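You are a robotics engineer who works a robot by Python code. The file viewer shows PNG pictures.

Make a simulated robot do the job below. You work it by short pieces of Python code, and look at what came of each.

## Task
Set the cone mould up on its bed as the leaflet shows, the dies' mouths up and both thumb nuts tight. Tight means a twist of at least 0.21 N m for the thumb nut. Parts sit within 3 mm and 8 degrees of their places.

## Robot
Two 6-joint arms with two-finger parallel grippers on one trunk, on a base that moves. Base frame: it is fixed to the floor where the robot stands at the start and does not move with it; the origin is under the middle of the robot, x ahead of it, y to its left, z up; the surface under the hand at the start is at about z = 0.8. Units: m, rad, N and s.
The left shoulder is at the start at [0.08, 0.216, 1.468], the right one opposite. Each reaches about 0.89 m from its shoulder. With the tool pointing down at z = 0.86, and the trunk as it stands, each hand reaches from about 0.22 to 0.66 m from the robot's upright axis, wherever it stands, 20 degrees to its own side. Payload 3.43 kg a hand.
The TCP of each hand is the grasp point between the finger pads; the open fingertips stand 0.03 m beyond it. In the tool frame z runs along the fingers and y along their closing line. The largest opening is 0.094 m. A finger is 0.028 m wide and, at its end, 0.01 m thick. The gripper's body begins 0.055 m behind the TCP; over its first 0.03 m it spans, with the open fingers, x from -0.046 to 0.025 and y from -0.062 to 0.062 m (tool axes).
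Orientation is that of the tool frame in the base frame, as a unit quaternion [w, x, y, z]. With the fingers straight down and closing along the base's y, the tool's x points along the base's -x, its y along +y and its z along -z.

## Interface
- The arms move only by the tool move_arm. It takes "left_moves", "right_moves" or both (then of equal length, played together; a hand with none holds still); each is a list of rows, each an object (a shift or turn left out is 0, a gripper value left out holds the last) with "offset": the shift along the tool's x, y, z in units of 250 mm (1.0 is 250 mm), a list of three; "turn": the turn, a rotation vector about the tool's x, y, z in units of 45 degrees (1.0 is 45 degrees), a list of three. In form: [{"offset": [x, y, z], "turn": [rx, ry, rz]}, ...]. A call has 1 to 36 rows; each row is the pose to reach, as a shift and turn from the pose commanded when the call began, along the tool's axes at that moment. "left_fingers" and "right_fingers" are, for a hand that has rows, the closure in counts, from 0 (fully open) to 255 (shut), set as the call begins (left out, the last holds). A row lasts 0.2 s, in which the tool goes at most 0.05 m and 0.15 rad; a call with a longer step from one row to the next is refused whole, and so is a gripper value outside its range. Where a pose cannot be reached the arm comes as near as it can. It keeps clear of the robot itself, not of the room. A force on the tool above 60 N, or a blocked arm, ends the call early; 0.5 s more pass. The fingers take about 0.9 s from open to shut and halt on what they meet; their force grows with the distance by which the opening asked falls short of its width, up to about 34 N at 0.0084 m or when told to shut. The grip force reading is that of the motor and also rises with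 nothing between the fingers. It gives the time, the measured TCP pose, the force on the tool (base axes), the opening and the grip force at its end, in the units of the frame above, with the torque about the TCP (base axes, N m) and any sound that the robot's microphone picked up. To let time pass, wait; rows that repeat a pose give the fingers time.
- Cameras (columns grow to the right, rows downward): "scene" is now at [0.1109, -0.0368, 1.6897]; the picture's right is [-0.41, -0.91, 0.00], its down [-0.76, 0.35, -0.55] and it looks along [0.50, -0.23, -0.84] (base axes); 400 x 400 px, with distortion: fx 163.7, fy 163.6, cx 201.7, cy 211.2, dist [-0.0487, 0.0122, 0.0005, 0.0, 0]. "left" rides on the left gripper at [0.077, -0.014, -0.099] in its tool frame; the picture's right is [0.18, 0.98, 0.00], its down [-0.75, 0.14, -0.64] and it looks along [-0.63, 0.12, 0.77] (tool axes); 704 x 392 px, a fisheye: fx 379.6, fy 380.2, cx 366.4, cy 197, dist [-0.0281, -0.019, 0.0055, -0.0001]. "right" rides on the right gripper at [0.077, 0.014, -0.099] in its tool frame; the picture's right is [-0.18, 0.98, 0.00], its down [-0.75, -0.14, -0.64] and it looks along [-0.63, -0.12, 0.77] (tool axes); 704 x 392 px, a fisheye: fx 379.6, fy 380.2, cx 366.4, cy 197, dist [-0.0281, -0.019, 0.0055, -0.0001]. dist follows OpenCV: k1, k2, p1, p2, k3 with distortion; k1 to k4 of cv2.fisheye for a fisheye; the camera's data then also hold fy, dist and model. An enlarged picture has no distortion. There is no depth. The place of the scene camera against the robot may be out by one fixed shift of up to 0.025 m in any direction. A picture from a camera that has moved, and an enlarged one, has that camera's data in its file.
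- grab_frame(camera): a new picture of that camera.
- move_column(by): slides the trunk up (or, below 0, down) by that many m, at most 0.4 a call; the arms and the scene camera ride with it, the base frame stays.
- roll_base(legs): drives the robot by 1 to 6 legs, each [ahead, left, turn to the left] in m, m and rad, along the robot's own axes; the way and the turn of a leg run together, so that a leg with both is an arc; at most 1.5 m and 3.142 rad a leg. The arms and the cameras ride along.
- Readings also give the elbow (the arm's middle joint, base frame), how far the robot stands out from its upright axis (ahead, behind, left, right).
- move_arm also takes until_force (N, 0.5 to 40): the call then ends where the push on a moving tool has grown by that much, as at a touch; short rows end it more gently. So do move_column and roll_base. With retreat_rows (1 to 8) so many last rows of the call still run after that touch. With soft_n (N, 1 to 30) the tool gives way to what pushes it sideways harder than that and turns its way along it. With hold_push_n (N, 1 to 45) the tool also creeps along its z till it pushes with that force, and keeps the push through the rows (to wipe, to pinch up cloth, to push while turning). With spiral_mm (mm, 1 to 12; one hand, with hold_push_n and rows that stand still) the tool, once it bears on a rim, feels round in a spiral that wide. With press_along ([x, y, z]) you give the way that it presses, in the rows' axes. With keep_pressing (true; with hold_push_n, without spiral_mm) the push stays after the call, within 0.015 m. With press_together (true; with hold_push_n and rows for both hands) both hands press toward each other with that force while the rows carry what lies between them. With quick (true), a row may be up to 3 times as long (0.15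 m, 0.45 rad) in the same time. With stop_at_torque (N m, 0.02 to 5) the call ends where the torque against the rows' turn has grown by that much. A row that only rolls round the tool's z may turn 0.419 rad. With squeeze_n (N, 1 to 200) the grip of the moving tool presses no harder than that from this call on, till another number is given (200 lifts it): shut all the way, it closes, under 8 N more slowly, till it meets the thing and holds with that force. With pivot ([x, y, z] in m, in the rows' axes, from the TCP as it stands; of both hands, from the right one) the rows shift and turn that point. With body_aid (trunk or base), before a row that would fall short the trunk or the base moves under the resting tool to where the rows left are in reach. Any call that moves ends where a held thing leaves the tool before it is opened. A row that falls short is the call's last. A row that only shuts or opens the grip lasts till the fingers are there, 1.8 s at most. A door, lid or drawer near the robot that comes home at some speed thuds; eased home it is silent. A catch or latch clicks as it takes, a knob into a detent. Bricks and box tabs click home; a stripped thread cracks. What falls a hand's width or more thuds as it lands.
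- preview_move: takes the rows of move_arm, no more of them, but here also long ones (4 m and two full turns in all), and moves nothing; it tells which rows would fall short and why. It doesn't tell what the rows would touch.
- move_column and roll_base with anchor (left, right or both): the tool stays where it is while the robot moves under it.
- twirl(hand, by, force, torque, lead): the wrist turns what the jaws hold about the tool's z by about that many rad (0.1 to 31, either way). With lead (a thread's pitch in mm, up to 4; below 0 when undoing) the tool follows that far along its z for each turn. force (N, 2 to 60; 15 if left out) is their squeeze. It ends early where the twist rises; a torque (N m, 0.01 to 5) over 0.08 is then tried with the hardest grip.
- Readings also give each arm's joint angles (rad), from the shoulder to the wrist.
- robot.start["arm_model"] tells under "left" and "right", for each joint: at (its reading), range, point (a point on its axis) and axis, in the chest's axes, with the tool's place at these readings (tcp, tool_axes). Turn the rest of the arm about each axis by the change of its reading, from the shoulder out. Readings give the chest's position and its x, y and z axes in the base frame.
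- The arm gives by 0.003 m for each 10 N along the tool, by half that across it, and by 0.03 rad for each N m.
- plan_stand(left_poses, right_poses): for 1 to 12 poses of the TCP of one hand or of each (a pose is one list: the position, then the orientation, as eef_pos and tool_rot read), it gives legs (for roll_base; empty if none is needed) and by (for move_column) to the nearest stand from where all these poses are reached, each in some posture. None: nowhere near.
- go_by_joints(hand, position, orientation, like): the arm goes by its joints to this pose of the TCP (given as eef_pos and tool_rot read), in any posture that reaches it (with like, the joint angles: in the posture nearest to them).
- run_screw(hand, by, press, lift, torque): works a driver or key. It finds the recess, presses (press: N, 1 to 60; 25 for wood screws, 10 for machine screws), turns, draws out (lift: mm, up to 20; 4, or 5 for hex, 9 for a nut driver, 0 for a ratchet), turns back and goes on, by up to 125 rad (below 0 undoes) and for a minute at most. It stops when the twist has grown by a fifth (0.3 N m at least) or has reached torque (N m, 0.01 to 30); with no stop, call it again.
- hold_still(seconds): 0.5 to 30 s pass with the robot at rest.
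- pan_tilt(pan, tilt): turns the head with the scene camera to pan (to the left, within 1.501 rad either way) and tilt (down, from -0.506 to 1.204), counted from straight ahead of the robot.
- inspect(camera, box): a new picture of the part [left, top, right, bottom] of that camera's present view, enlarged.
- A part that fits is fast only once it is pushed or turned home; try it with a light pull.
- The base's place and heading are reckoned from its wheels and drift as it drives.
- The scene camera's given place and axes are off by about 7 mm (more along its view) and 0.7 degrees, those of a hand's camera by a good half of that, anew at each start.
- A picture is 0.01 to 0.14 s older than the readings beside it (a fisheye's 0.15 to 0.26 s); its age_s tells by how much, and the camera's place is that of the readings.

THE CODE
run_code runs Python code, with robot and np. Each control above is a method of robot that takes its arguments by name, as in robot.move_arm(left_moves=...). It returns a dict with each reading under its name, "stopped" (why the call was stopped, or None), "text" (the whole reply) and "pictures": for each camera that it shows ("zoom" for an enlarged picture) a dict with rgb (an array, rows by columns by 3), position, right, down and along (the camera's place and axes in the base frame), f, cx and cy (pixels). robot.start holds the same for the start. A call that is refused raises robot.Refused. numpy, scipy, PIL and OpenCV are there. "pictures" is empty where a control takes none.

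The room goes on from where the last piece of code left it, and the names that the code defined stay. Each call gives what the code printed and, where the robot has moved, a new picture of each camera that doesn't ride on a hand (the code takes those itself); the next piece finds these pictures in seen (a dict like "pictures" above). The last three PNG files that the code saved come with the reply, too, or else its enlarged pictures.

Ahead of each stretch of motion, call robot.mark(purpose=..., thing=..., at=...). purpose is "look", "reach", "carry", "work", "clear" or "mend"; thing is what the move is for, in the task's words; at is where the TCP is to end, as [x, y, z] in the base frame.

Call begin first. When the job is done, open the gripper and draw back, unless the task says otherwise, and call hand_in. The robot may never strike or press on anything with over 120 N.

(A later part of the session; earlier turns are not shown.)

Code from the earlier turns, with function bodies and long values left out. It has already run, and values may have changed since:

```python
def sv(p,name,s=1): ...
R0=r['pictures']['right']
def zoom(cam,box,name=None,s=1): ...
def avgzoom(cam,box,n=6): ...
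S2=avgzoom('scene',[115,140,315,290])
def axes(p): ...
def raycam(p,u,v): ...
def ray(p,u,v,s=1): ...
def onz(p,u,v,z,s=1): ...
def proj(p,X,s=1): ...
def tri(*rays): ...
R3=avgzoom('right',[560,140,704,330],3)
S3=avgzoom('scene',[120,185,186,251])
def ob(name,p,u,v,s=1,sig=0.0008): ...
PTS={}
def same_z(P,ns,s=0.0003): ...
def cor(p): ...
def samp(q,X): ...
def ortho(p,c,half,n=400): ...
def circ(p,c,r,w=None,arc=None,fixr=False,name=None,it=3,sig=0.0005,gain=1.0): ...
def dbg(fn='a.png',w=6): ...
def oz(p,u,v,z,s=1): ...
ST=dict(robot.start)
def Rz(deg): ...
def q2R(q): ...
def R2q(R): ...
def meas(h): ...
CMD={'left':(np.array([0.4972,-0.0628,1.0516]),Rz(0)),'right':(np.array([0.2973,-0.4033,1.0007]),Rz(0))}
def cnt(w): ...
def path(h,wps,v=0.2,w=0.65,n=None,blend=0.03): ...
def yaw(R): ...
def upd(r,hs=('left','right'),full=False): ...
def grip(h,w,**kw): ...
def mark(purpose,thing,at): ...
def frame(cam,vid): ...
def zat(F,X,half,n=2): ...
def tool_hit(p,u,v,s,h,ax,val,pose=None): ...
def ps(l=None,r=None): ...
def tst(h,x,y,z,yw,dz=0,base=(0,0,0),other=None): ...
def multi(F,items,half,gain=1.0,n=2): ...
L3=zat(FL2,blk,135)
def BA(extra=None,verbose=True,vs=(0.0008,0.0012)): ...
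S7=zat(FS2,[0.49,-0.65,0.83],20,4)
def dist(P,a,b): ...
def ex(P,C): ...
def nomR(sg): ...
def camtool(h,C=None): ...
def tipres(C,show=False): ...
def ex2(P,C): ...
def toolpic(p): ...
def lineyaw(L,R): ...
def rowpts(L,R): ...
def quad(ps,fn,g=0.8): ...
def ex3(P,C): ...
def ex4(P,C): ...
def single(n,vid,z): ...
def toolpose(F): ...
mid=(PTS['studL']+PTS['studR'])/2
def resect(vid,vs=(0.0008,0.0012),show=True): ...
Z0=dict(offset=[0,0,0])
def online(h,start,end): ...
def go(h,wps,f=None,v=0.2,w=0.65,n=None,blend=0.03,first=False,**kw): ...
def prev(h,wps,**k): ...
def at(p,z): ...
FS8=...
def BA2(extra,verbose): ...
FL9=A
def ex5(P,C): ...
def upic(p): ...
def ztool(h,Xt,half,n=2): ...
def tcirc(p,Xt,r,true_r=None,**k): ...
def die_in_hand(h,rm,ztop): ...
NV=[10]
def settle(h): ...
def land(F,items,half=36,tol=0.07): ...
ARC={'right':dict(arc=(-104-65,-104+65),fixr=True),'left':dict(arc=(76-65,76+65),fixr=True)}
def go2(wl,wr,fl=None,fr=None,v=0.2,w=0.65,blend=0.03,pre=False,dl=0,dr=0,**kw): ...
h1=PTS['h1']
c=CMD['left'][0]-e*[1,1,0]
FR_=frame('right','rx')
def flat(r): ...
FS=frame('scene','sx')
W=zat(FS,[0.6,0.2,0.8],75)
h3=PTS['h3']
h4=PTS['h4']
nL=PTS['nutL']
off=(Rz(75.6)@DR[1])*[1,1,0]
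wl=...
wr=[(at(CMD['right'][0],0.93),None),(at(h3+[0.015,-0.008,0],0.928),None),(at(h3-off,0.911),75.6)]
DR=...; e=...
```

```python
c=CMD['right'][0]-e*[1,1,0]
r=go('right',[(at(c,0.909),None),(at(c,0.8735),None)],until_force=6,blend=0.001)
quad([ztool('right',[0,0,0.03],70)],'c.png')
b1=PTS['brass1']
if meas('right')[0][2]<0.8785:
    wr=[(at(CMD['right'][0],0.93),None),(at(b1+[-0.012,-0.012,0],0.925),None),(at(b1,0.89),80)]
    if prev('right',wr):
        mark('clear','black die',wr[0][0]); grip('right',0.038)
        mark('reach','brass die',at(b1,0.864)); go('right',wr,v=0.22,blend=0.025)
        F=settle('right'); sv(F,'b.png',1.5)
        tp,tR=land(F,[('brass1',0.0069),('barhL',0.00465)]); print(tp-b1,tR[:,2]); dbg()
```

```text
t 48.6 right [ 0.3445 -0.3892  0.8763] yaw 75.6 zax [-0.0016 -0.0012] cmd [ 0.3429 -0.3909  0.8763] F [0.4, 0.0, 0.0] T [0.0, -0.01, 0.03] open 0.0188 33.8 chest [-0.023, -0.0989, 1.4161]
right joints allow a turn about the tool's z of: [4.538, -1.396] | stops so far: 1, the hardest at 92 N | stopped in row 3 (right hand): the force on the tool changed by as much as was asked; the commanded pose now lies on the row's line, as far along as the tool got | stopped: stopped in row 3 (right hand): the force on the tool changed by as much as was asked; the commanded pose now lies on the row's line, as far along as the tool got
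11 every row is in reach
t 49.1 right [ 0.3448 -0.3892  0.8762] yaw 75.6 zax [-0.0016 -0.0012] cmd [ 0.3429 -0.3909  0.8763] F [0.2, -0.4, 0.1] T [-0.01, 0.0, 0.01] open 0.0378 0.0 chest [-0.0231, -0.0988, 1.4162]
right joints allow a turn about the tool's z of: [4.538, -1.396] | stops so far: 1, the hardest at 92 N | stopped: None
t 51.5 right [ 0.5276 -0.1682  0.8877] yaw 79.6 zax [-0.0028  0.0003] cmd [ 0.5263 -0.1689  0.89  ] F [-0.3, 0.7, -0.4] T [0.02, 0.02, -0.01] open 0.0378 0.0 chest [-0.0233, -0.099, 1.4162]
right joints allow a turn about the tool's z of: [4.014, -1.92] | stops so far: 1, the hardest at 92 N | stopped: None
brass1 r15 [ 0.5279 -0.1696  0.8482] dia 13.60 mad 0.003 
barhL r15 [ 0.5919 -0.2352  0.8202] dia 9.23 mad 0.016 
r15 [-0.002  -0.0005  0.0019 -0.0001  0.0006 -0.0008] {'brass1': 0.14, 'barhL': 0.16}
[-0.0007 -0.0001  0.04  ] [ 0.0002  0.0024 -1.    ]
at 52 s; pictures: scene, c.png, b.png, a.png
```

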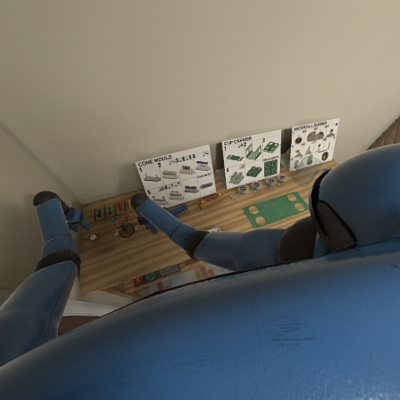

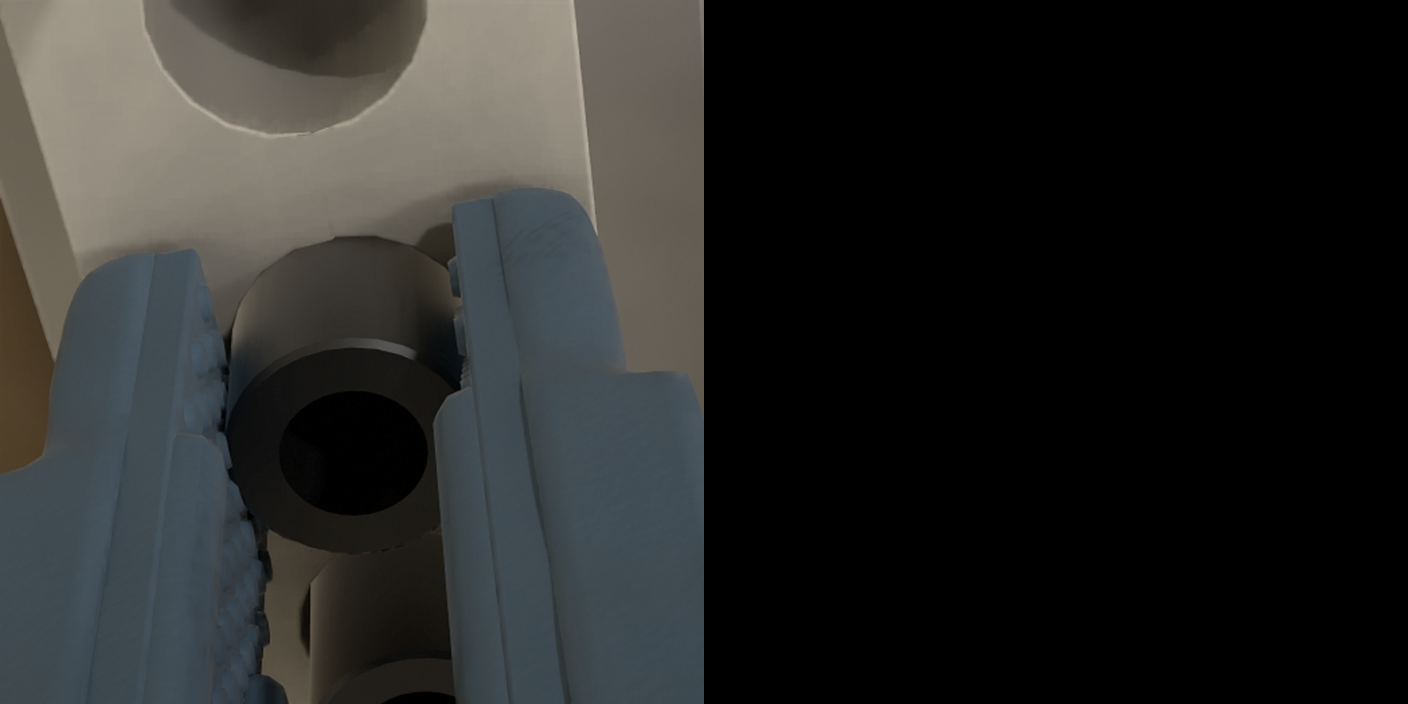

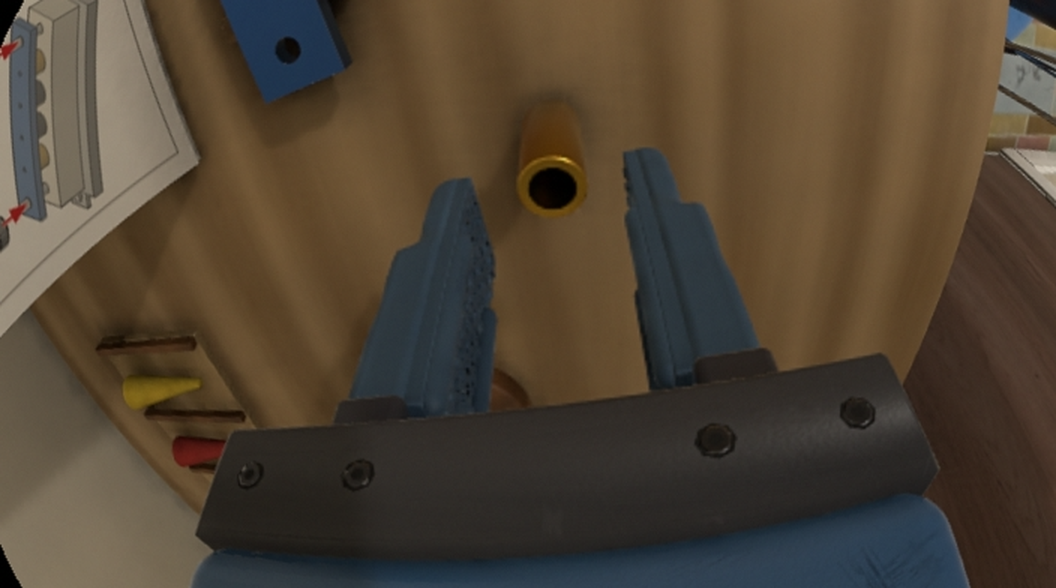

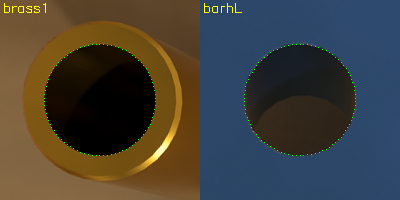

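```python
r=go('right',[(at(CMD['right'][0]-(tp-b1),0.8665),None)],until_force=6)
if not r['stopped']:
    grip('right',0); DR=die_in_hand('right',0.0069,0.0165)
    off=(Rz(75.6)@DR[1])*[1,1,0]
    wr=[(at(CMD['right'][0]+[-0.003,-0.003,0],0.93),None),(at(h4+[0.05,0.012,0],0.936),None),(at(h4+[0.008,0,0],0.932),75.6),(at(h4-off+[0.0005,-0.0003,0],0.9115),75.6)]
    if prev('right',wr) and ST['right_opening']>0.017:
        mark('carry','brass die',at(h4,0.876)); go('right',wr,v=0.2,blend=0.025)
        F=settle('right'); sv(F,'b.png',1.5)
        tp,tR=land(F,[('h4',0.01045,ARC['right']),('studR',0.003),('barhR',0.00465),('barh4',0.00195)])
        DR=die_in_hand('right',0.0069,0.0165); e=tp+tR@DR[1]-h4; print(tp,tR[:,2],'bot',e,'top',tp+tR@DR[0]-h4); dbg()
```

```text
t 53.3 right [ 0.5284 -0.1688  0.8653] yaw 79.8 zax [-0.0028  0.0003] cmd [ 0.527  -0.1688  0.8665] F [0.1, -0.2, -0.2] T [0.0, 0.05, -0.01] open 0.0378 0.0 chest [-0.0231, -0.0987, 1.4162]
right joints allow a turn about the tool's z of: [4.014, -1.92] | stops so far: 1, the hardest at 92 N | stopped: None
t 54.1 right [ 0.528  -0.1674  0.8655] yaw 80.3 zax [-0.0026  0.0031] cmd [ 0.527  -0.1688  0.8665] F [0.3, 0.5, 0.5] T [0.04, -0.01, -0.03] open 0.0184 33.8 chest [-0.0232, -0.0987, 1.4162]
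right joints allow a turn about the tool's z of: [4.014, -1.92] | stops so far: 1, the hardest at 92 N | stopped: None
_t tool [ 0.0007 -0.     -0.0165] dia 13.69 mad 0.017
_t tool [ 0.0002  0.0003 -0.0632] dia 19.90 mad 0.017
die top [ 0.0001 -0.0001  0.0175] bottom [ 0.0002 -0.0003  0.0632]
12 every row is in reach
t 57.0 right [ 0.3359 -0.4185  0.9109] yaw 75.4 zax [0. 0.] cmd [ 0.3353 -0.4202  0.9115] F [0.6, -1.6, -1.0] T [0.01, -0.02, -0.01] open 0.0184 34.1 chest [-0.0226, -0.0989, 1.4162]
right joints allow a turn about the tool's z of: [4.538, -1.396] | stops so far: 1, the hardest at 92 N | stopped: None
h4 r16 [ 0.3365 -0.4206  0.844 ] dia 20.90 mad 0.050 
studR r16 [ 0.3286 -0.4496  0.8821] dia 5.99 mad 0.043 
barhR r16 [ 0.5737 -0.3874  0.8202] dia 9.12 mad 0.032 
barh4 r16 [ 0.5768 -0.3569  0.8202] dia 3.75 mad 0.043 
r16 [-0.0019 -0.0005  0.0019  0.0003 -0.0005 -0.0006] {'h4': 0.09, 'studR': 0.07, 'barhR': 0.04, 'barh4': 0.09}
_t tool [ 0.0007  0.     -0.0165] dia 13.68 mad 0.018
_t tool [ 0.0002  0.0004 -0.0632] dia 19.90 mad 0.021
die top [ 0.     -0.0002  0.0175] bottom [ 0.0002 -0.0004  0.0632]
[ 0.3346 -0.4193  0.9117] [ 0.0001  0.0002 -1.    ] bot [-0.0002  0.0006  0.0045] top [-0.0004  0.0008  0.0502]
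at 57 s; pictures: scene, b.png, a.png
```

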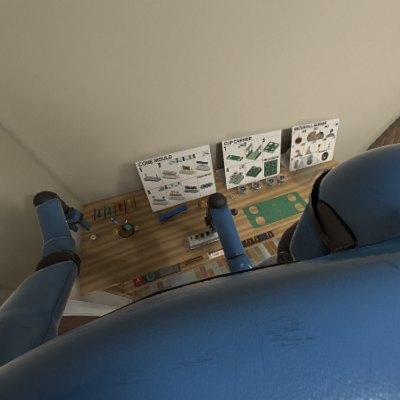

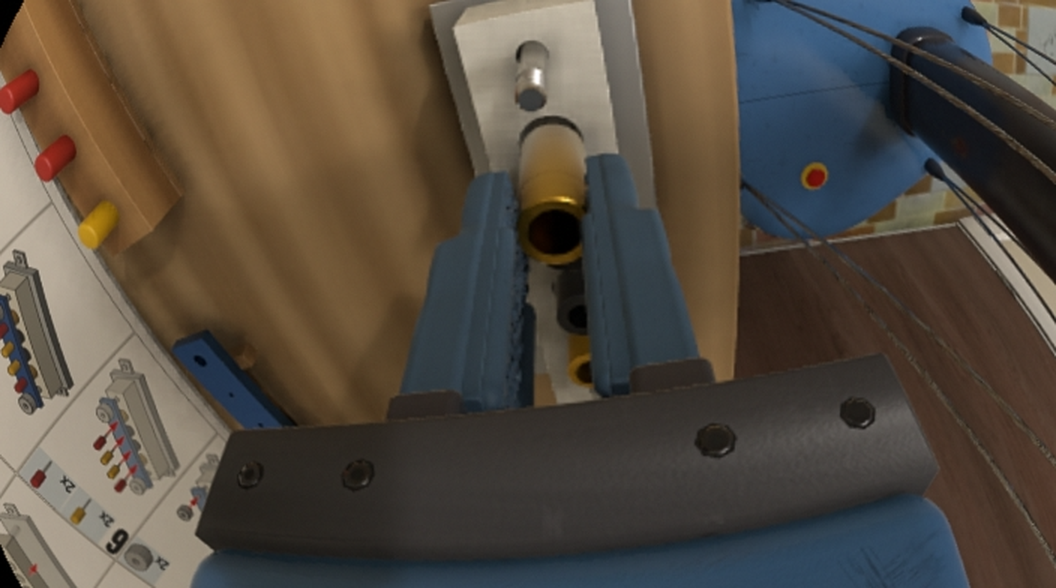

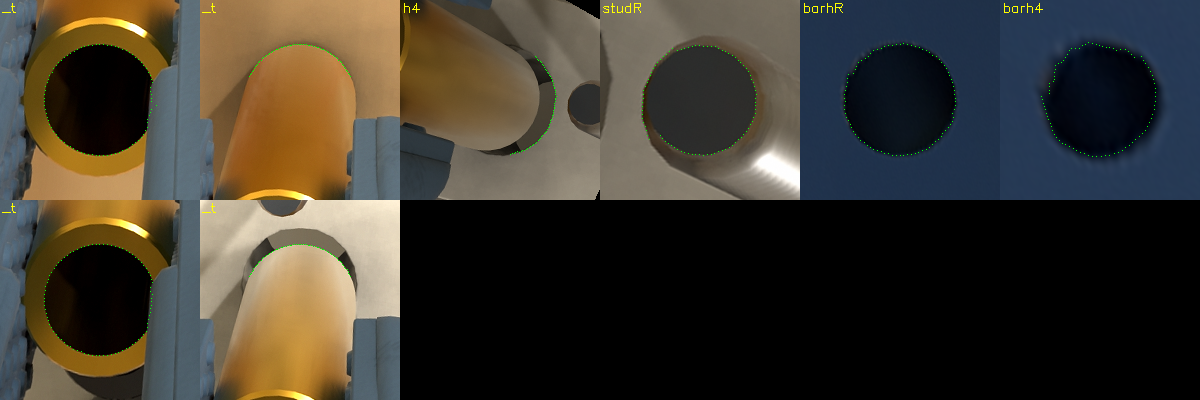

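```python
c=CMD['right'][0]-e*[1,1,0]
r=go('right',[(at(c,0.9108),None),(at(c,0.8745),None)],until_force=6,blend=0.0005)
bar=(PTS['barhL']+PTS['barhR'])/2; ybar=lineyaw(PTS['barhL'],PTS['barhR']); print(bar,ybar,'width',np.linalg.norm(oz(L3,1062,1108,0.8202,2)-oz(L3,1040,1226,0.8202,2)))
print('leaflet top right',tri(ray(cor(S2),680,193,2.5),ray(cor(zat(FS8,[0.5,-0.3,0.82],90)),672,73,2.5)))
if meas('right')[0][2]<0.8795:
    wr=[(at(CMD['right'][0],0.93),75.6),(at(bar+[-0.02,-0.008,0],0.915),ybar+90),(at(bar,0.863),ybar+90)]
    if prev('right',wr):
        mark('clear','brass die',wr[0][0]); grip('right',0.046)
        mark('reach','blue bar',at(bar,0.838)); go('right',wr,v=0.22,blend=0.025)
        F=settle('right'); sv(F,'b.png',1.5)
        tp,tR=land(F,[('barhL',0.00465)]+[('barh%d'%i,0.00195) for i in (1,2,3,4)]); print(tp-bar,yaw(tR),tR[:,2]); dbg()
        FS=frame('scene','s%d'%NV[0]); SZ=zat(FS,mid,22,3); sv(SZ,'c.png',2.5)
```

```text
t 59.7 right [ 0.3366 -0.42    0.8766] yaw 75.3 zax [0. 0.] cmd [ 0.3355 -0.4208  0.8766] F [0.3, -0.4, -1.7] T [0.01, 0.0, 0.01] open 0.0184 34.0 chest [-0.0231, -0.0988, 1.4161]
right joints allow a turn about the tool's z of: [4.538, -1.396] | stops so far: 1, the hardest at 92 N | stopped in row 3 (right hand): the force on the tool changed by as much as was asked; the commanded pose now lies on the row's line, as far along as the tool got | stopped: stopped in row 3 (right hand): the force on the tool changed by as much as was asked; the commanded pose now lies on the row's line, as far along as the tool got
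[ 0.5829 -0.3113  0.8202] -5.979105240648221 width 0.03209841227723407
leaflet top right (array([ 0.7034, -0.6468,  1.0765]), [0.0006, 0.0006])
11 every row is in reach
t 60.4 right [ 0.3365 -0.4204  0.876 ] yaw 75.3 zax [0. 0.] cmd [ 0.3355 -0.4208  0.8766] F [-1.3, -0.5, -0.4] T [0.03, 0.01, 0.03] open 0.0464 0.1 chest [-0.0233, -0.099, 1.4162]
right joints allow a turn about the tool's z of: [4.538, -1.396] | stops so far: 1, the hardest at 92 N | stopped: None
t 62.9 right [ 0.5829 -0.3099  0.8624] yaw 83.7 zax [-0.0025  0.0058] cmd [ 0.5829 -0.3113  0.863 ] F [-0.3, -0.1, -0.2] T [0.02, 0.0, -0.03] open 0.0464 0.0 chest [-0.0234, -0.0988, 1.4162]
right joints allow a turn about the tool's z of: [4.363, -1.571] | stops so far: 1, the hardest at 92 N | stopped: None
barhL r17 [ 0.5921 -0.2368  0.8202] dia 9.25 mad 0.018 
barh2 r17 [ 0.5859 -0.2969  0.8202] dia 3.92 mad 0.018 
barh1 r17 [ 0.5875 -0.2666  0.8202] dia 3.92 mad 0.017 
barh3 r17 [ 0.5814 -0.3261  0.8202] dia 4.00 mad 0.016 
barh4 r17 [ 0.5784 -0.3558  0.8202] dia 4.01 mad 0.015 
r17 [-0.0017 -0.0002  0.0009  0.0004  0.0003 -0.0006] {'barhL': 0.1, 'barh2': 0.04, 'barh1': 0.04, 'barh3': 0.04, 'barh4': 0.08}
[-0.0008  0.001   0.0433] 83.66309301802212 [-0.0003  0.0032 -1.    ]
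at 63 s; pictures: scene, b.png, a.png, c.png
```

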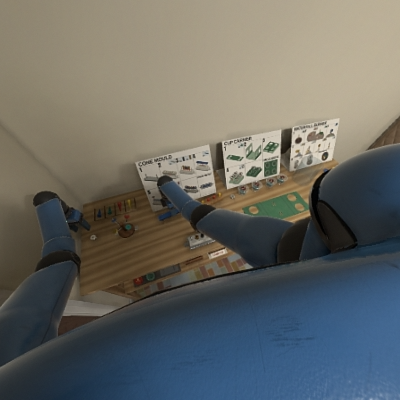

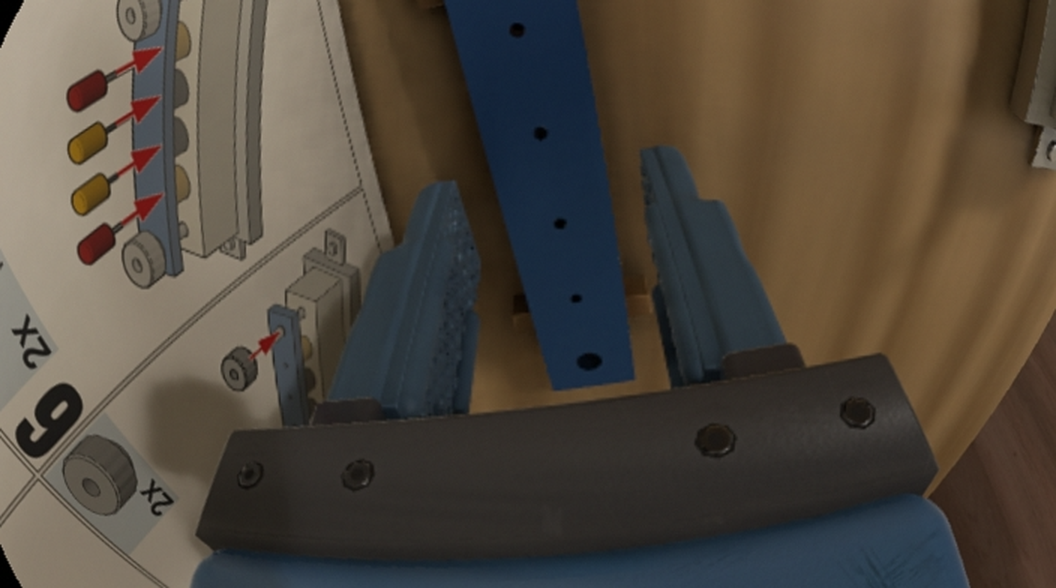

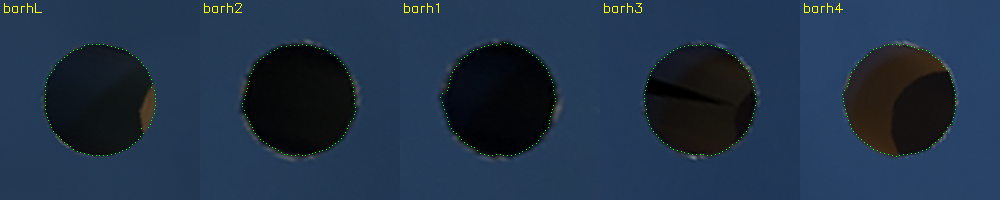

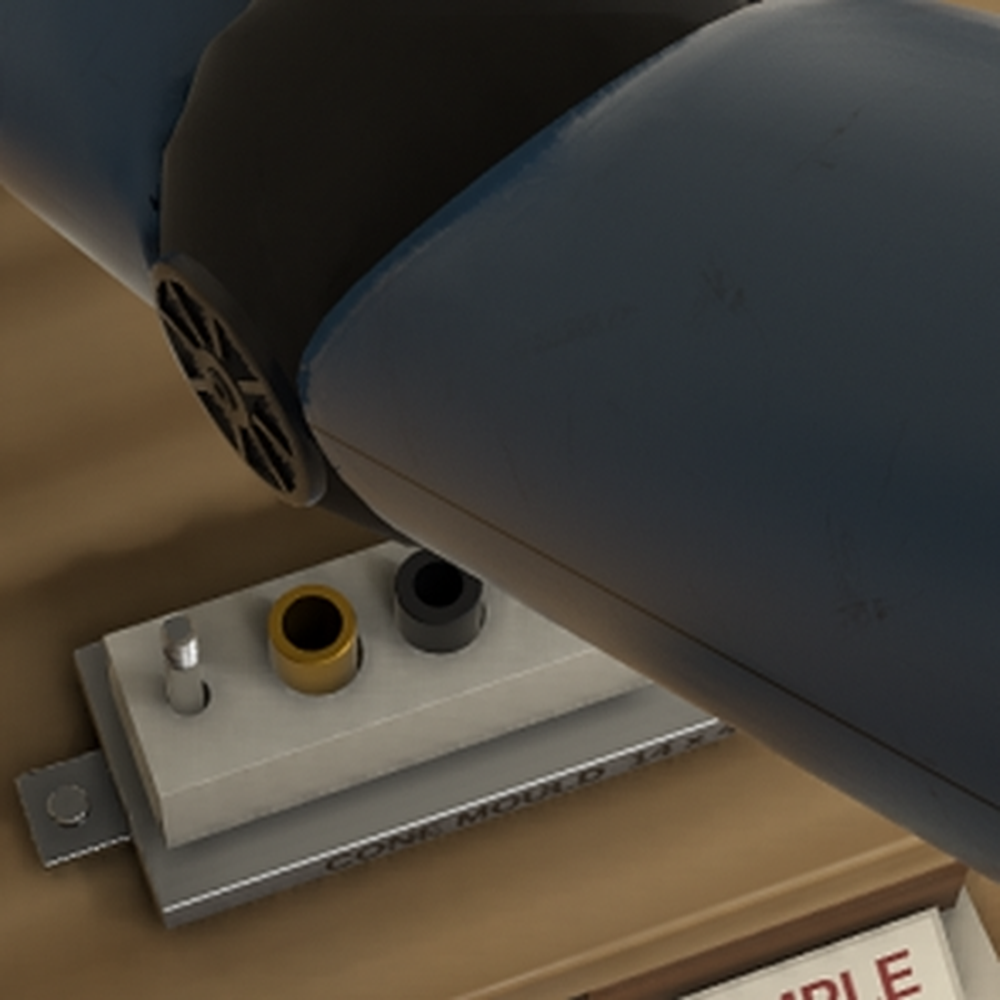

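```python
r=go('right',[(at(CMD['right'][0]-(tp-bar),0.837),ybar+90.1)],until_force=6)
if not r['stopped']:
    grip('right',0)
    def bar_in_hand():
        out=[]
        for x in (0.045,0.015,-0.015,-0.045):
            p=ztool('right',[x,0,0.0175],26); out.append(tcirc(p,[x,0,0.0175],0.002,w=0.0015,it=4))
        return np.array(out)
    BT=bar_in_hand(); NV[0]+=1; F=frame('right','r%d'%NV[0]); print(toolpose(F)); sv(F,'c.png',1.5)
    wr=[(at(CMD['right'][0]+[-0.004,0,0],0.925),None),(at(mid+[0.05,0.012,0],0.93),None),(at(mid+[0.006,0,0],0.927),75.7),(at(mid+[0.0007,-0.0007,0],0.9125),75.7)]
    if prev('right',wr) and ST['right_opening']>0.028:
        mark('carry','blue bar',at(mid,0.886)); go('right',wr,v=0.18,blend=0.025)
        F=settle('right'); sv(F,'b.png',1.5); BT2=bar_in_hand()
        FS=frame('scene','s%d'%NV[0]); Zs=zat(FS,PTS['studL']-[0,0.02,0.02],17,4); Zr=avgzoom('right',[200,0,460,60],2); Zr.update(cam='right',vid=F['vid'])
        quad([Zs,Zr],'c.png')
    dbg()
```

```text
t 64.8 right [ 0.585  -0.3113  0.8367] yaw 84.2 zax [-0.0012  0.0043] cmd [ 0.5837 -0.3123  0.837 ] F [0.0, 0.3, 0.1] T [-0.03, 0.02, -0.02] open 0.0464 0.0 chest [-0.023, -0.0987, 1.4162]
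right joints allow a turn about the tool's z of: [4.363, -1.571] | stops so far: 1, the hardest at 92 N | stopped: None
t 65.8 right [ 0.5841 -0.3125  0.8379] yaw 84.2 zax [-0.0012  0.0043] cmd [ 0.5837 -0.3123  0.837 ] F [0.3, 0.6, -0.9] T [-0.02, 0.02, 0.03] open 0.0318 33.8 chest [-0.0229, -0.0989, 1.4161]
right joints allow a turn about the tool's z of: [4.363, -1.571] | stops so far: 1, the hardest at 92 N | stopped: None
_t tool [ 0.0444  0.0002 -0.0175] dia 4.04 mad 0.016
_t tool [ 0.0145  0.0001 -0.0175] dia 4.03 mad 0.016
_t tool [-0.0154  0.0001 -0.0175] dia 3.95 mad 0.017
_t tool [-0.0452  0.0001 -0.0175] dia 3.93 mad 0.018
(array([ 0.5848, -0.3121,  0.8371]), array([[-0.1017, -0.9948, -0.0025],
       [-0.9948,  0.1017,  0.004 ],
       [-0.0037,  0.0029, -1.    ]]))
11 every row is in reach
t 68.7 right [ 0.3469 -0.3755  0.912 ] yaw 75.9 zax [0. 0.] cmd [ 0.3466 -0.3769  0.9125] F [0.5, -0.4, -2.7] T [0.02, -0.03, -0.01] open 0.0318 34.2 chest [-0.0228, -0.0988, 1.4162]
right joints allow a turn about the tool's z of: [4.363, -1.396] | stops so far: 1, the hardest at 92 N | stopped: None
_t tool [ 0.0444  0.0002 -0.0175] dia 4.13 mad 0.018
_t tool [ 0.0145  0.0001 -0.0175] dia 4.10 mad 0.017
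_t tool [-0.0154  0.0001 -0.0175] dia 3.97 mad 0.018
_t tool [-0.0452  0.0001 -0.0175] dia 3.95 mad 0.017
at 69 s; pictures: scene, b.png, c.png, a.png
```

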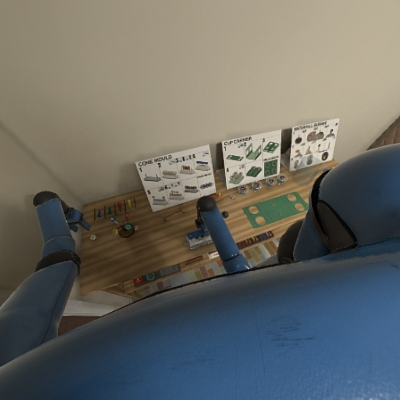

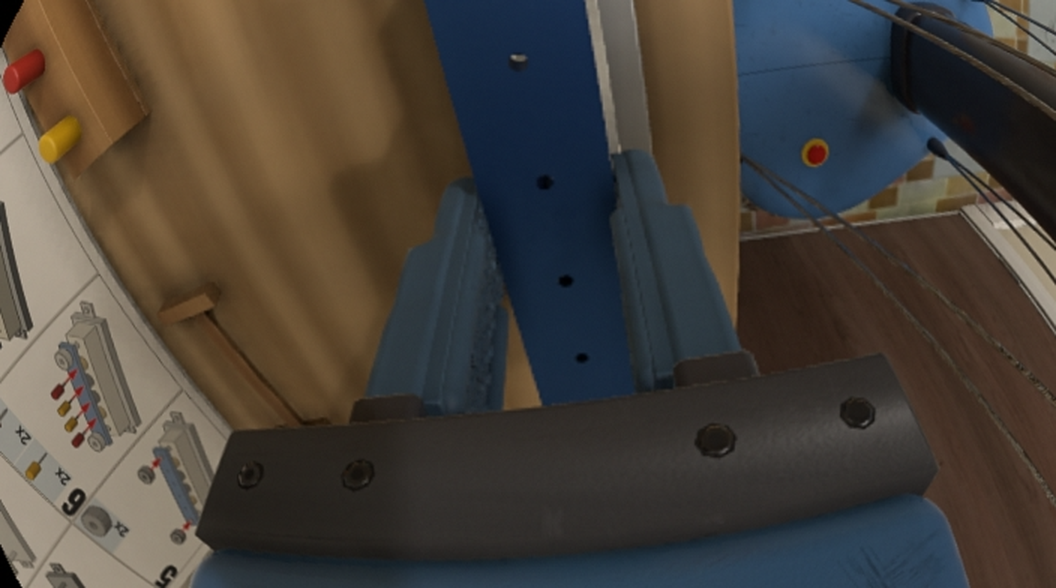

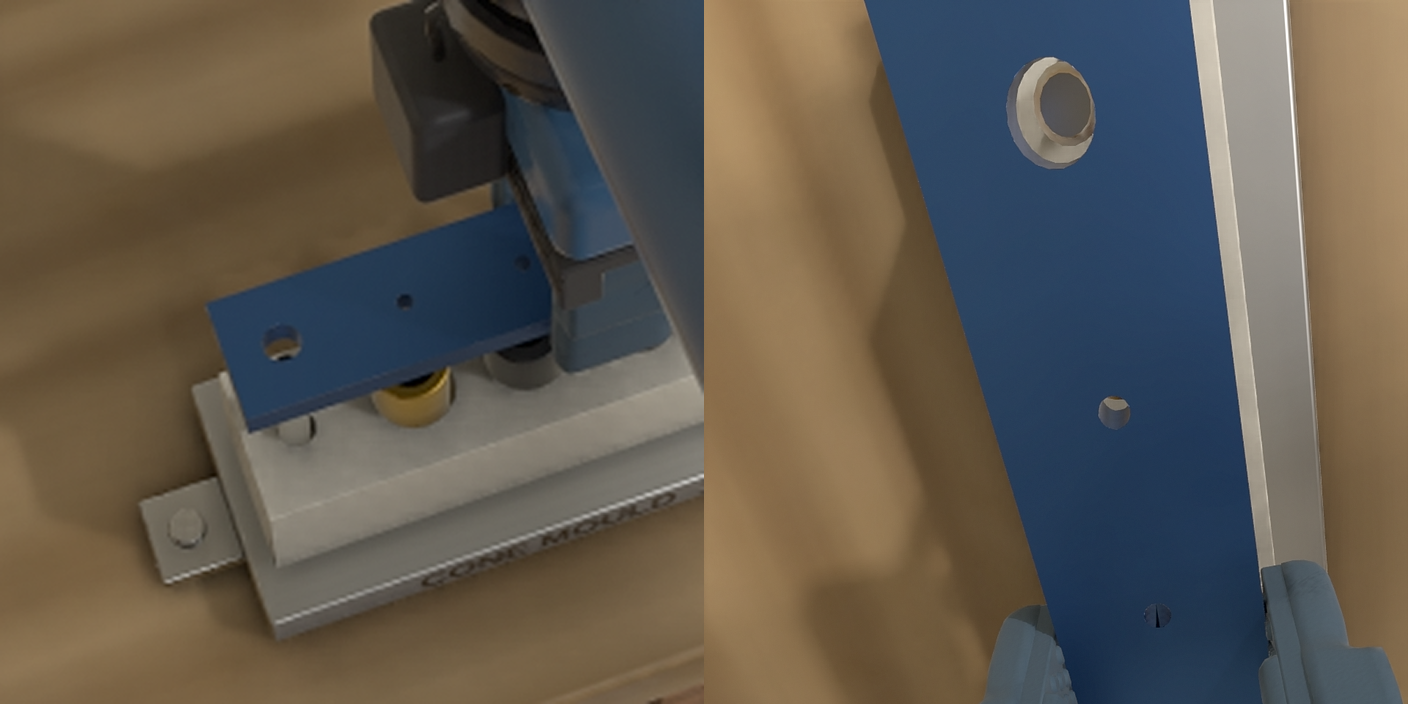

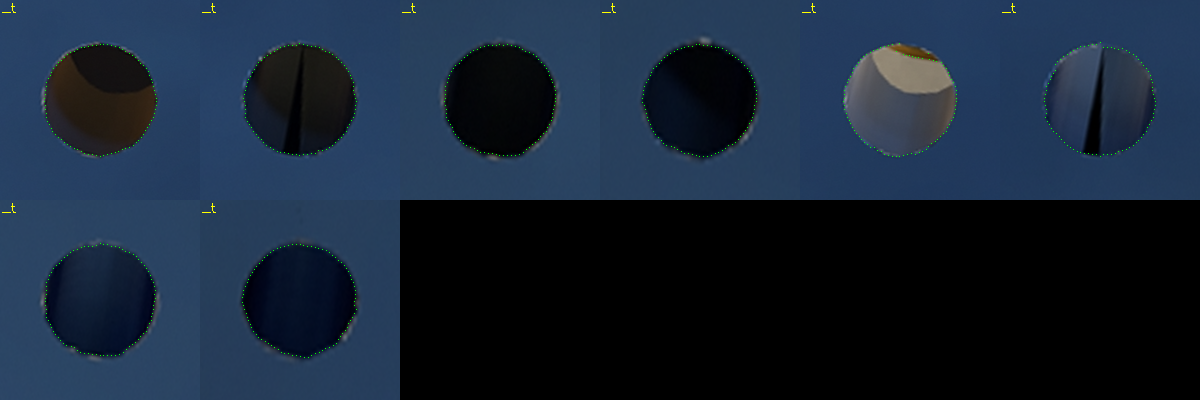

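```python
circ(Zr,oz(Zr,362,105,0.8821),0.003,w=0.0004,name='studR')
for n in ('pin1','pin2'):
    q=zat(F,PTS[n],30); d=PTS[n]-cor(F)['position']; a=np.degrees(np.arctan2(d[1],d[0]))
    circ(q,PTS[n]-[0,0,0.0005],0.0066,w=0.001,arc=(a-70,a+70),fixr=True,name=n,sig=0.0015)
resect(F['vid']); tp,tR=toolpose(F); print(tp,yaw(tR),tR[:,2])
for n,x in (('studL',-0.0765),('studR',0.0751)):
    X=tp+tR@np.array([x,-0.0001,0.018]); print(n,X,X-PTS[n])
circ(Zr,X,0.0047,w=0.0005,name='_hR')
print('bed edge yaw',lineyaw(oz(Zr,621,555,0.812),oz(Zr,583,2,0.812)),lineyaw(PTS['bedFL'],PTS['bedFR']),lineyaw(PTS['studL'],PTS['studR']))
ob('boltL',Zs,186,526,704/400); resect(FS['vid'])
circ(Zs,tp+tR@np.array([-0.0765,-0.0001,0.018]),0.0046,w=0.0015,name='_hL'); print(PTS['studL'],PTS['studR']); dbg()
```

```text
studR r19 [ 0.3285 -0.4486  0.8821] dia 5.95 mad 0.017
pin1 r19 [ 0.5299 -0.4867  0.8532] dia 13.20 mad 0.055
pin2 r19 [ 0.5264 -0.5263  0.8534] dia 13.20 mad 0.074
r19 [-0.0014 -0.0009  0.0007 -0.0005 -0.0001 -0.0006] {'studR': 0.03, 'pin1': 0.35, 'pin2': 0.27}
[ 0.3461 -0.3761  0.9129] 75.71399141002036 [-0.0005 -0.0016 -1.    ]
studL [ 0.3651 -0.302   0.8948] [0.0004 0.0005 0.0127]
studR [ 0.3277 -0.4489  0.895 ] [0.0005 0.0006 0.0129]
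_hR r19 [ 0.3278 -0.4493  0.895 ] dia 9.53 mad 0.031
bed edge yaw -14.280350173222182 -14.329972616218193 -14.32682352266073
s19 [ 0.0001 -0.0002  0.0001 -0.0003 -0.0002 -0.0001] {'boltL': 0.15}
_hL s19 [ 0.365  -0.302   0.8948] dia 9.38 mad 0.095
[ 0.3647 -0.3025  0.8821] [ 0.3272 -0.4495  0.8821]
at 69 s; pictures: a.png
```

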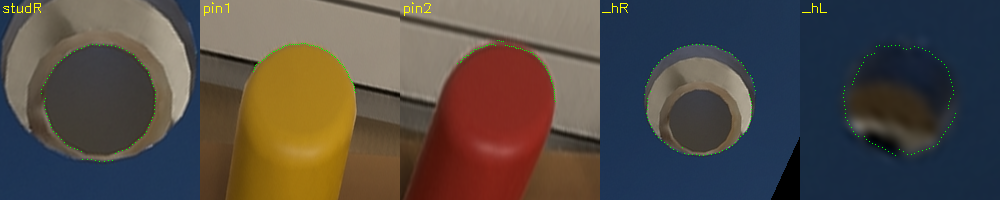

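```python
c=CMD['right'][0]-[0.0005,0.0004,0]
r=go('right',[(at(c,0.9115),None),(at(c,0.8825),None)],until_force=7,blend=0.0005)
FS=frame('scene','sx'); quad([zat(FS,PTS['studL']-[0,0.02,0.02],17,3),avgzoom('right',[200,0,460,60],2)],'c.png')
```

```text
t 71.2 right [ 0.3485 -0.3745  0.8843] yaw 75.8 zax [0. 0.] cmd [ 0.3461 -0.3773  0.8843] F [0.2, 0.3, -1.7] T [0.03, 0.01, -0.01] open 0.0318 34.1 chest [-0.023, -0.0988, 1.4161]
right joints allow a turn about the tool's z of: [4.363, -1.396] | stops so far: 1, the hardest at 92 N | stopped in row 3 (right hand): the force on the tool changed by as much as was asked; the commanded pose now lies on the row's line, as far along as the tool got | stopped: stopped in row 3 (right hand): the force on the tool changed by as much as was asked; the commanded pose now lies on the row's line, as far along as the tool got
at 71 s; pictures: scene, c.png
```

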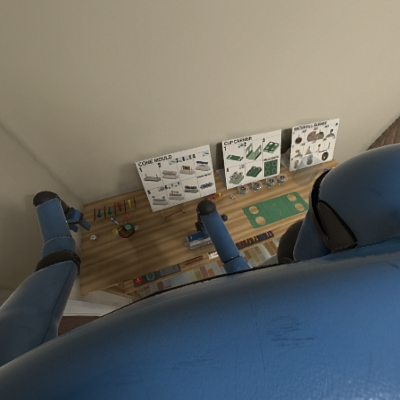

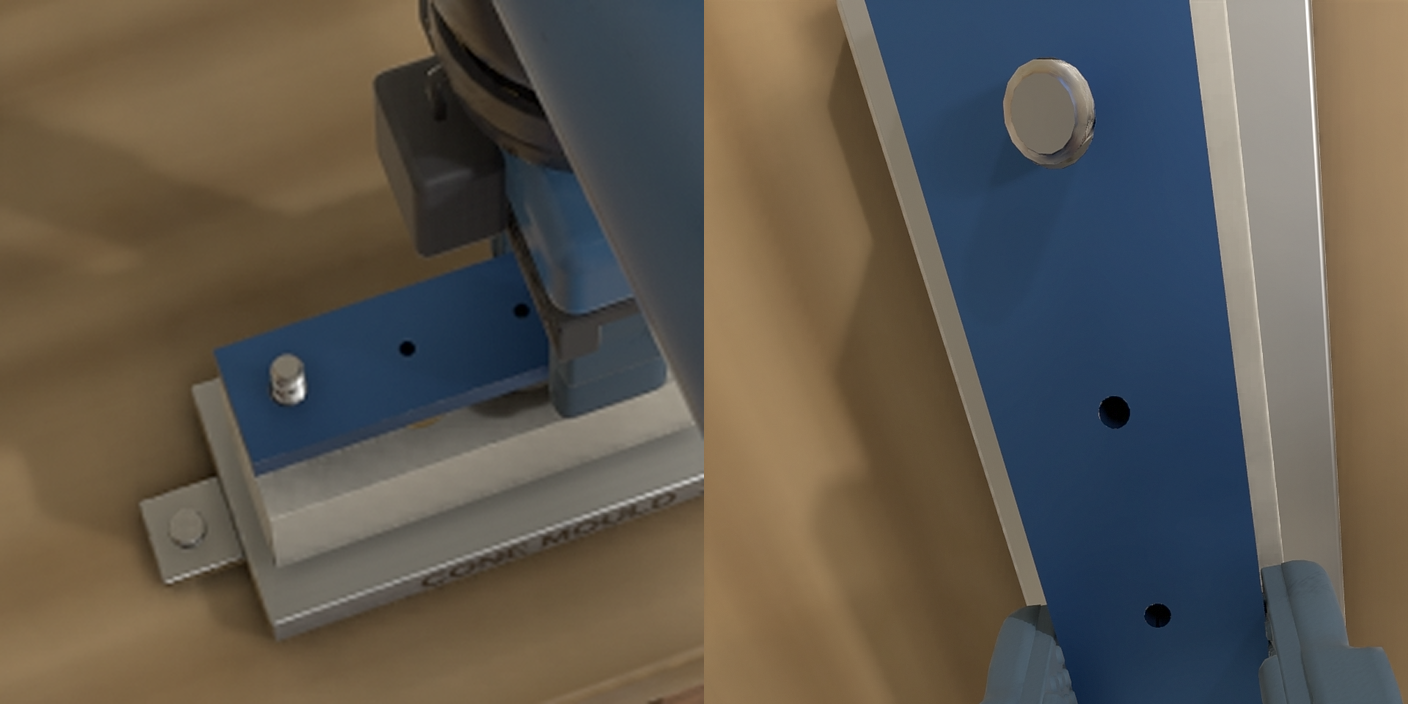

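```python
cup=tri(ray(cor(R0),175,388,1.5),ray(cor(S7),727,247,2)); print('cup lid',cup,'leaflet2',oz(S7,395,265,0.8,2),'rack',oz(S7,328,415,0.834,2))
nR=PTS['nutR']
wr=[(at(CMD['right'][0],0.935),75.6),(at(nR+[-0.03,0.05,0],0.935),None),(at(nR,0.925),75.6)]
if cup[0][2]<0.88 and prev('right',wr):
    mark('clear','blue bar',wr[0][0]); grip('right',0.048)
    mark('reach','thumb nuts',at(nR,0.834)); go('right',wr,v=0.22,blend=0.02)
    r=robot.move_column(by=-0.065)
    for h in CMD: CMD[h]=(CMD[h][0]-[0,0,0.065],CMD[h][1])
    upd(r)
    F=settle('right'); FLa=frame('left','l%d'%NV[0]); sv(F,'b.png',1.5); sv(FLa,'c.png',1.5)
    tp,tR=land(F,[('nutR',0.00435)]); print(tp-nR,tR[:,2]); tl,Rl=land(FLa,[('nutL',0.00435)]); print(tl-nL,Rl[:,2])
    FS=frame('scene','s%d'%NV[0]); SZ=zat(FS,mid,22,4)
    rp=rowpts(at(PTS['studL'],0.868),at(PTS['studR'],0.868))
    for k in '1234': circ(SZ,rp[k],0.0018,w=0.0013,name='p'+k)
    dbg()
```

```text
cup lid (array([ 0.4761, -0.7716,  0.8396]), [0.0004, 0.0004]) leaflet2 [ 0.5547 -0.7043  0.8   ] rack [ 0.4981 -0.6251  0.834 ]
12 every row is in reach
t 71.9 right [ 0.3468 -0.3765  0.8848] yaw 75.8 zax [0. 0.] cmd [ 0.3461 -0.3773  0.8843] F [0.2, 0.2, 0.2] T [0.01, -0.02, 0.01] open 0.0476 0.1 chest [-0.0232, -0.0988, 1.4162]
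right joints allow a turn about the tool's z of: [4.363, -1.396] | stops so far: 1, the hardest at 92 N | stopped: None
t 74.6 right [ 0.4807 -0.6879  0.9255] yaw 75.9 zax [-0.0012  0.0016] cmd [ 0.4798 -0.6869  0.925 ] F [-0.2, 0.3, 0.4] T [0.01, -0.02, 0.02] open 0.0476 0.0 chest [-0.0234, -0.0987, 1.4162]
right joints allow a turn about the tool's z of: [4.887, -0.873] | stops so far: 1, the hardest at 92 N | stopped: None
t 75.9 left [0.6866 0.1288 0.8806] yaw -25.0 zax [0.0048 0.003 ] cmd [0.688  0.1288 0.875 ] F [-0.6, 0.8, -0.4] T [0.01, 0.03, -0.02] open 0.0502 0.0 chest [-0.0242, -0.0991, 1.3514]
t 75.9 right [ 0.4828 -0.6856  0.8608] yaw 75.8 zax [0. 0.] cmd [ 0.4798 -0.6869  0.86  ] F [0.4, 0.0, -0.3] T [-0.01, 0.05, 0.0] open 0.0476 0.2 chest [-0.0242, -0.0991, 1.3514]
stops so far: 1, the hardest at 92 N | stopped: None
nutR r20 [ 0.4818 -0.6858  0.8163] dia 8.71 mad 0.002 
r20 [-0.0018 -0.0007 -0.0006 -0.0003  0.0004  0.0001] {'nutR': 0.04}
[0.0002 0.0002 0.0436] [ 0.0009 -0.0012 -1.    ]
nutL l20 [0.6912 0.1321 0.8163] dia 8.69 mad 0.013 
l20 [-0.0009 -0.0003 -0.0004 -0.0001  0.0004 -0.0001] {'nutL': 0.03}
[-0.0042 -0.0035  0.065 ] [ 0.0055  0.0021 -1.    ]
p1 s20 [ 0.3575 -0.3326  0.868 ] dia 3.50 mad 0.061
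p2 s20 [ 0.3501 -0.3615  0.868 ] dia 3.50 mad 0.025
p3 s20 [ 0.3426 -0.3905  0.868 ] dia 3.50 mad 0.049
p4 s20 [ 0.3352 -0.4195  0.868 ] dia 3.41 mad 0.027
at 76 s; pictures: scene, b.png, c.png, a.png
```

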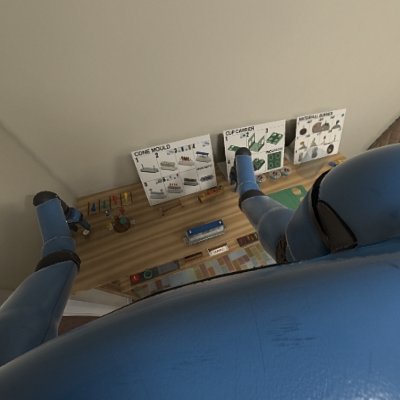

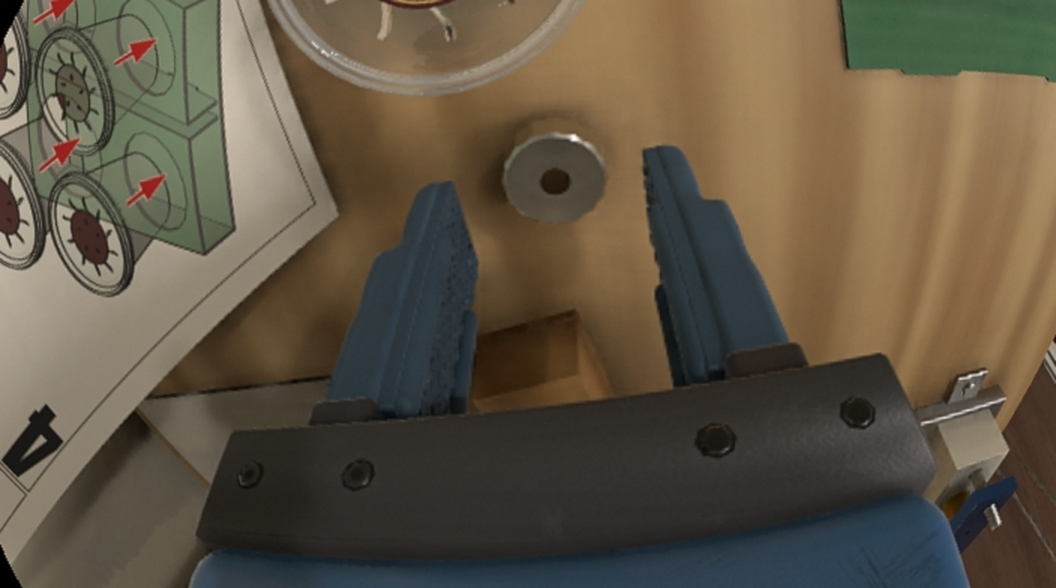

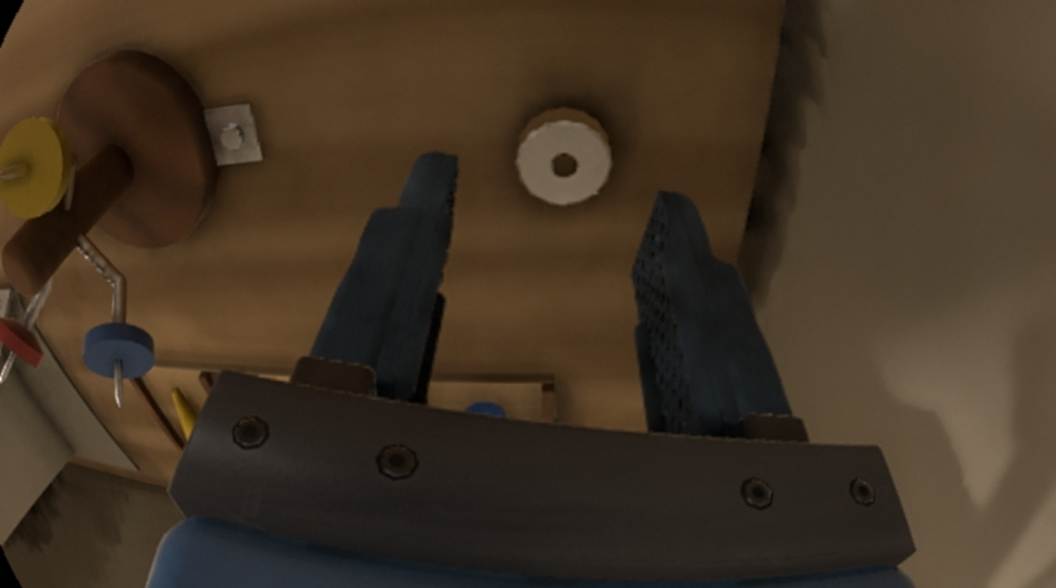

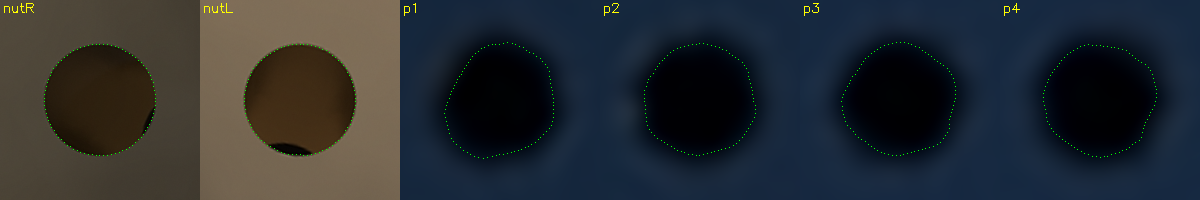

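```python
for k in '1234': PTS['p'+k]=single('p'+k,FS['vid'],0.868)+[0,-0.0005,0]
wl=[(at(CMD['left'][0]-(tl-nL),0.828),None)]; wr=[(at(CMD['right'][0]-(tp-nR),0.8335),None)]
if go2(wl,wr,pre=True):
    r=go2(wl,wr,until_force=6)
    if not r['stopped']:
        upd(robot.move_arm(left_moves=[Z0],right_moves=[Z0],left_fingers=255,right_fingers=255))
        def nut_in_hand(h):
            p=ztool(h,[0,0,0.02],60); t=tcirc(p,[0,0,0.018],0.00435,0.00435,w=0.003,it=5); print('nut top',t); return t,p
        NL,pl=nut_in_hand('left'); NR,pr=nut_in_hand('right'); quad([pl,pr],'b.png'); dbg()
```

```text
3 every row is in reach min gap 0.8430777455141797
t 78.8 left [0.6923 0.1315 0.8321] yaw -25.0 zax [0.0048 0.003 ] cmd [0.6923 0.1324 0.828 ] F [0.1, 0.4, -0.6] T [-0.01, 0.02, 0.01] open 0.0502 0.0 chest [-0.0238, -0.0992, 1.3514]
t 78.8 right [ 0.4818 -0.686   0.8339] yaw 75.8 zax [0. 0.] cmd [ 0.4796 -0.6871  0.8335] F [-0.3, -0.5, 0.1] T [-0.04, 0.01, 0.01] open 0.0476 0.1 chest [-0.0238, -0.0992, 1.3514]
left joints allow a turn about the tool's z of: [2.443, -3.491] | right joints allow a turn about the tool's z of: [4.887, -0.873] | stops so far: 1, the hardest at 92 N | stopped: None
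t 79.9 left [0.6915 0.1311 0.833 ] yaw -25.0 zax [0.0024 0.0015] cmd [0.6923 0.1324 0.828 ] F [-1.2, -0.6, 1.3] T [-0.02, 0.01, 0.0] open 0.0283 34.0 chest [-0.0241, -0.0993, 1.3514]
t 79.9 right [ 0.4818 -0.6859  0.8337] yaw 75.8 zax [-0.0028  0.0004] cmd [ 0.4796 -0.6871  0.8335] F [0.2, -0.9, 0.1] T [-0.01, -0.02, 0.03] open 0.0289 34.1 chest [-0.0241, -0.0993, 1.3514]
left joints allow a turn about the tool's z of: [2.443, -3.491] | right joints allow a turn about the tool's z of: [4.887, -0.873] | stops so far: 1, the hardest at 92 N | stopped: None
_t tool [-0.0005 -0.0002 -0.018 ] dia 8.74 mad 0.001
nut top [-0.0002  0.0002  0.0175]
_t tool [-0.0005  0.0002 -0.018 ] dia 8.75 mad 0.002
nut top [-0.     -0.0002  0.0173]
at 80 s; pictures: scene, b.png, a.png
```

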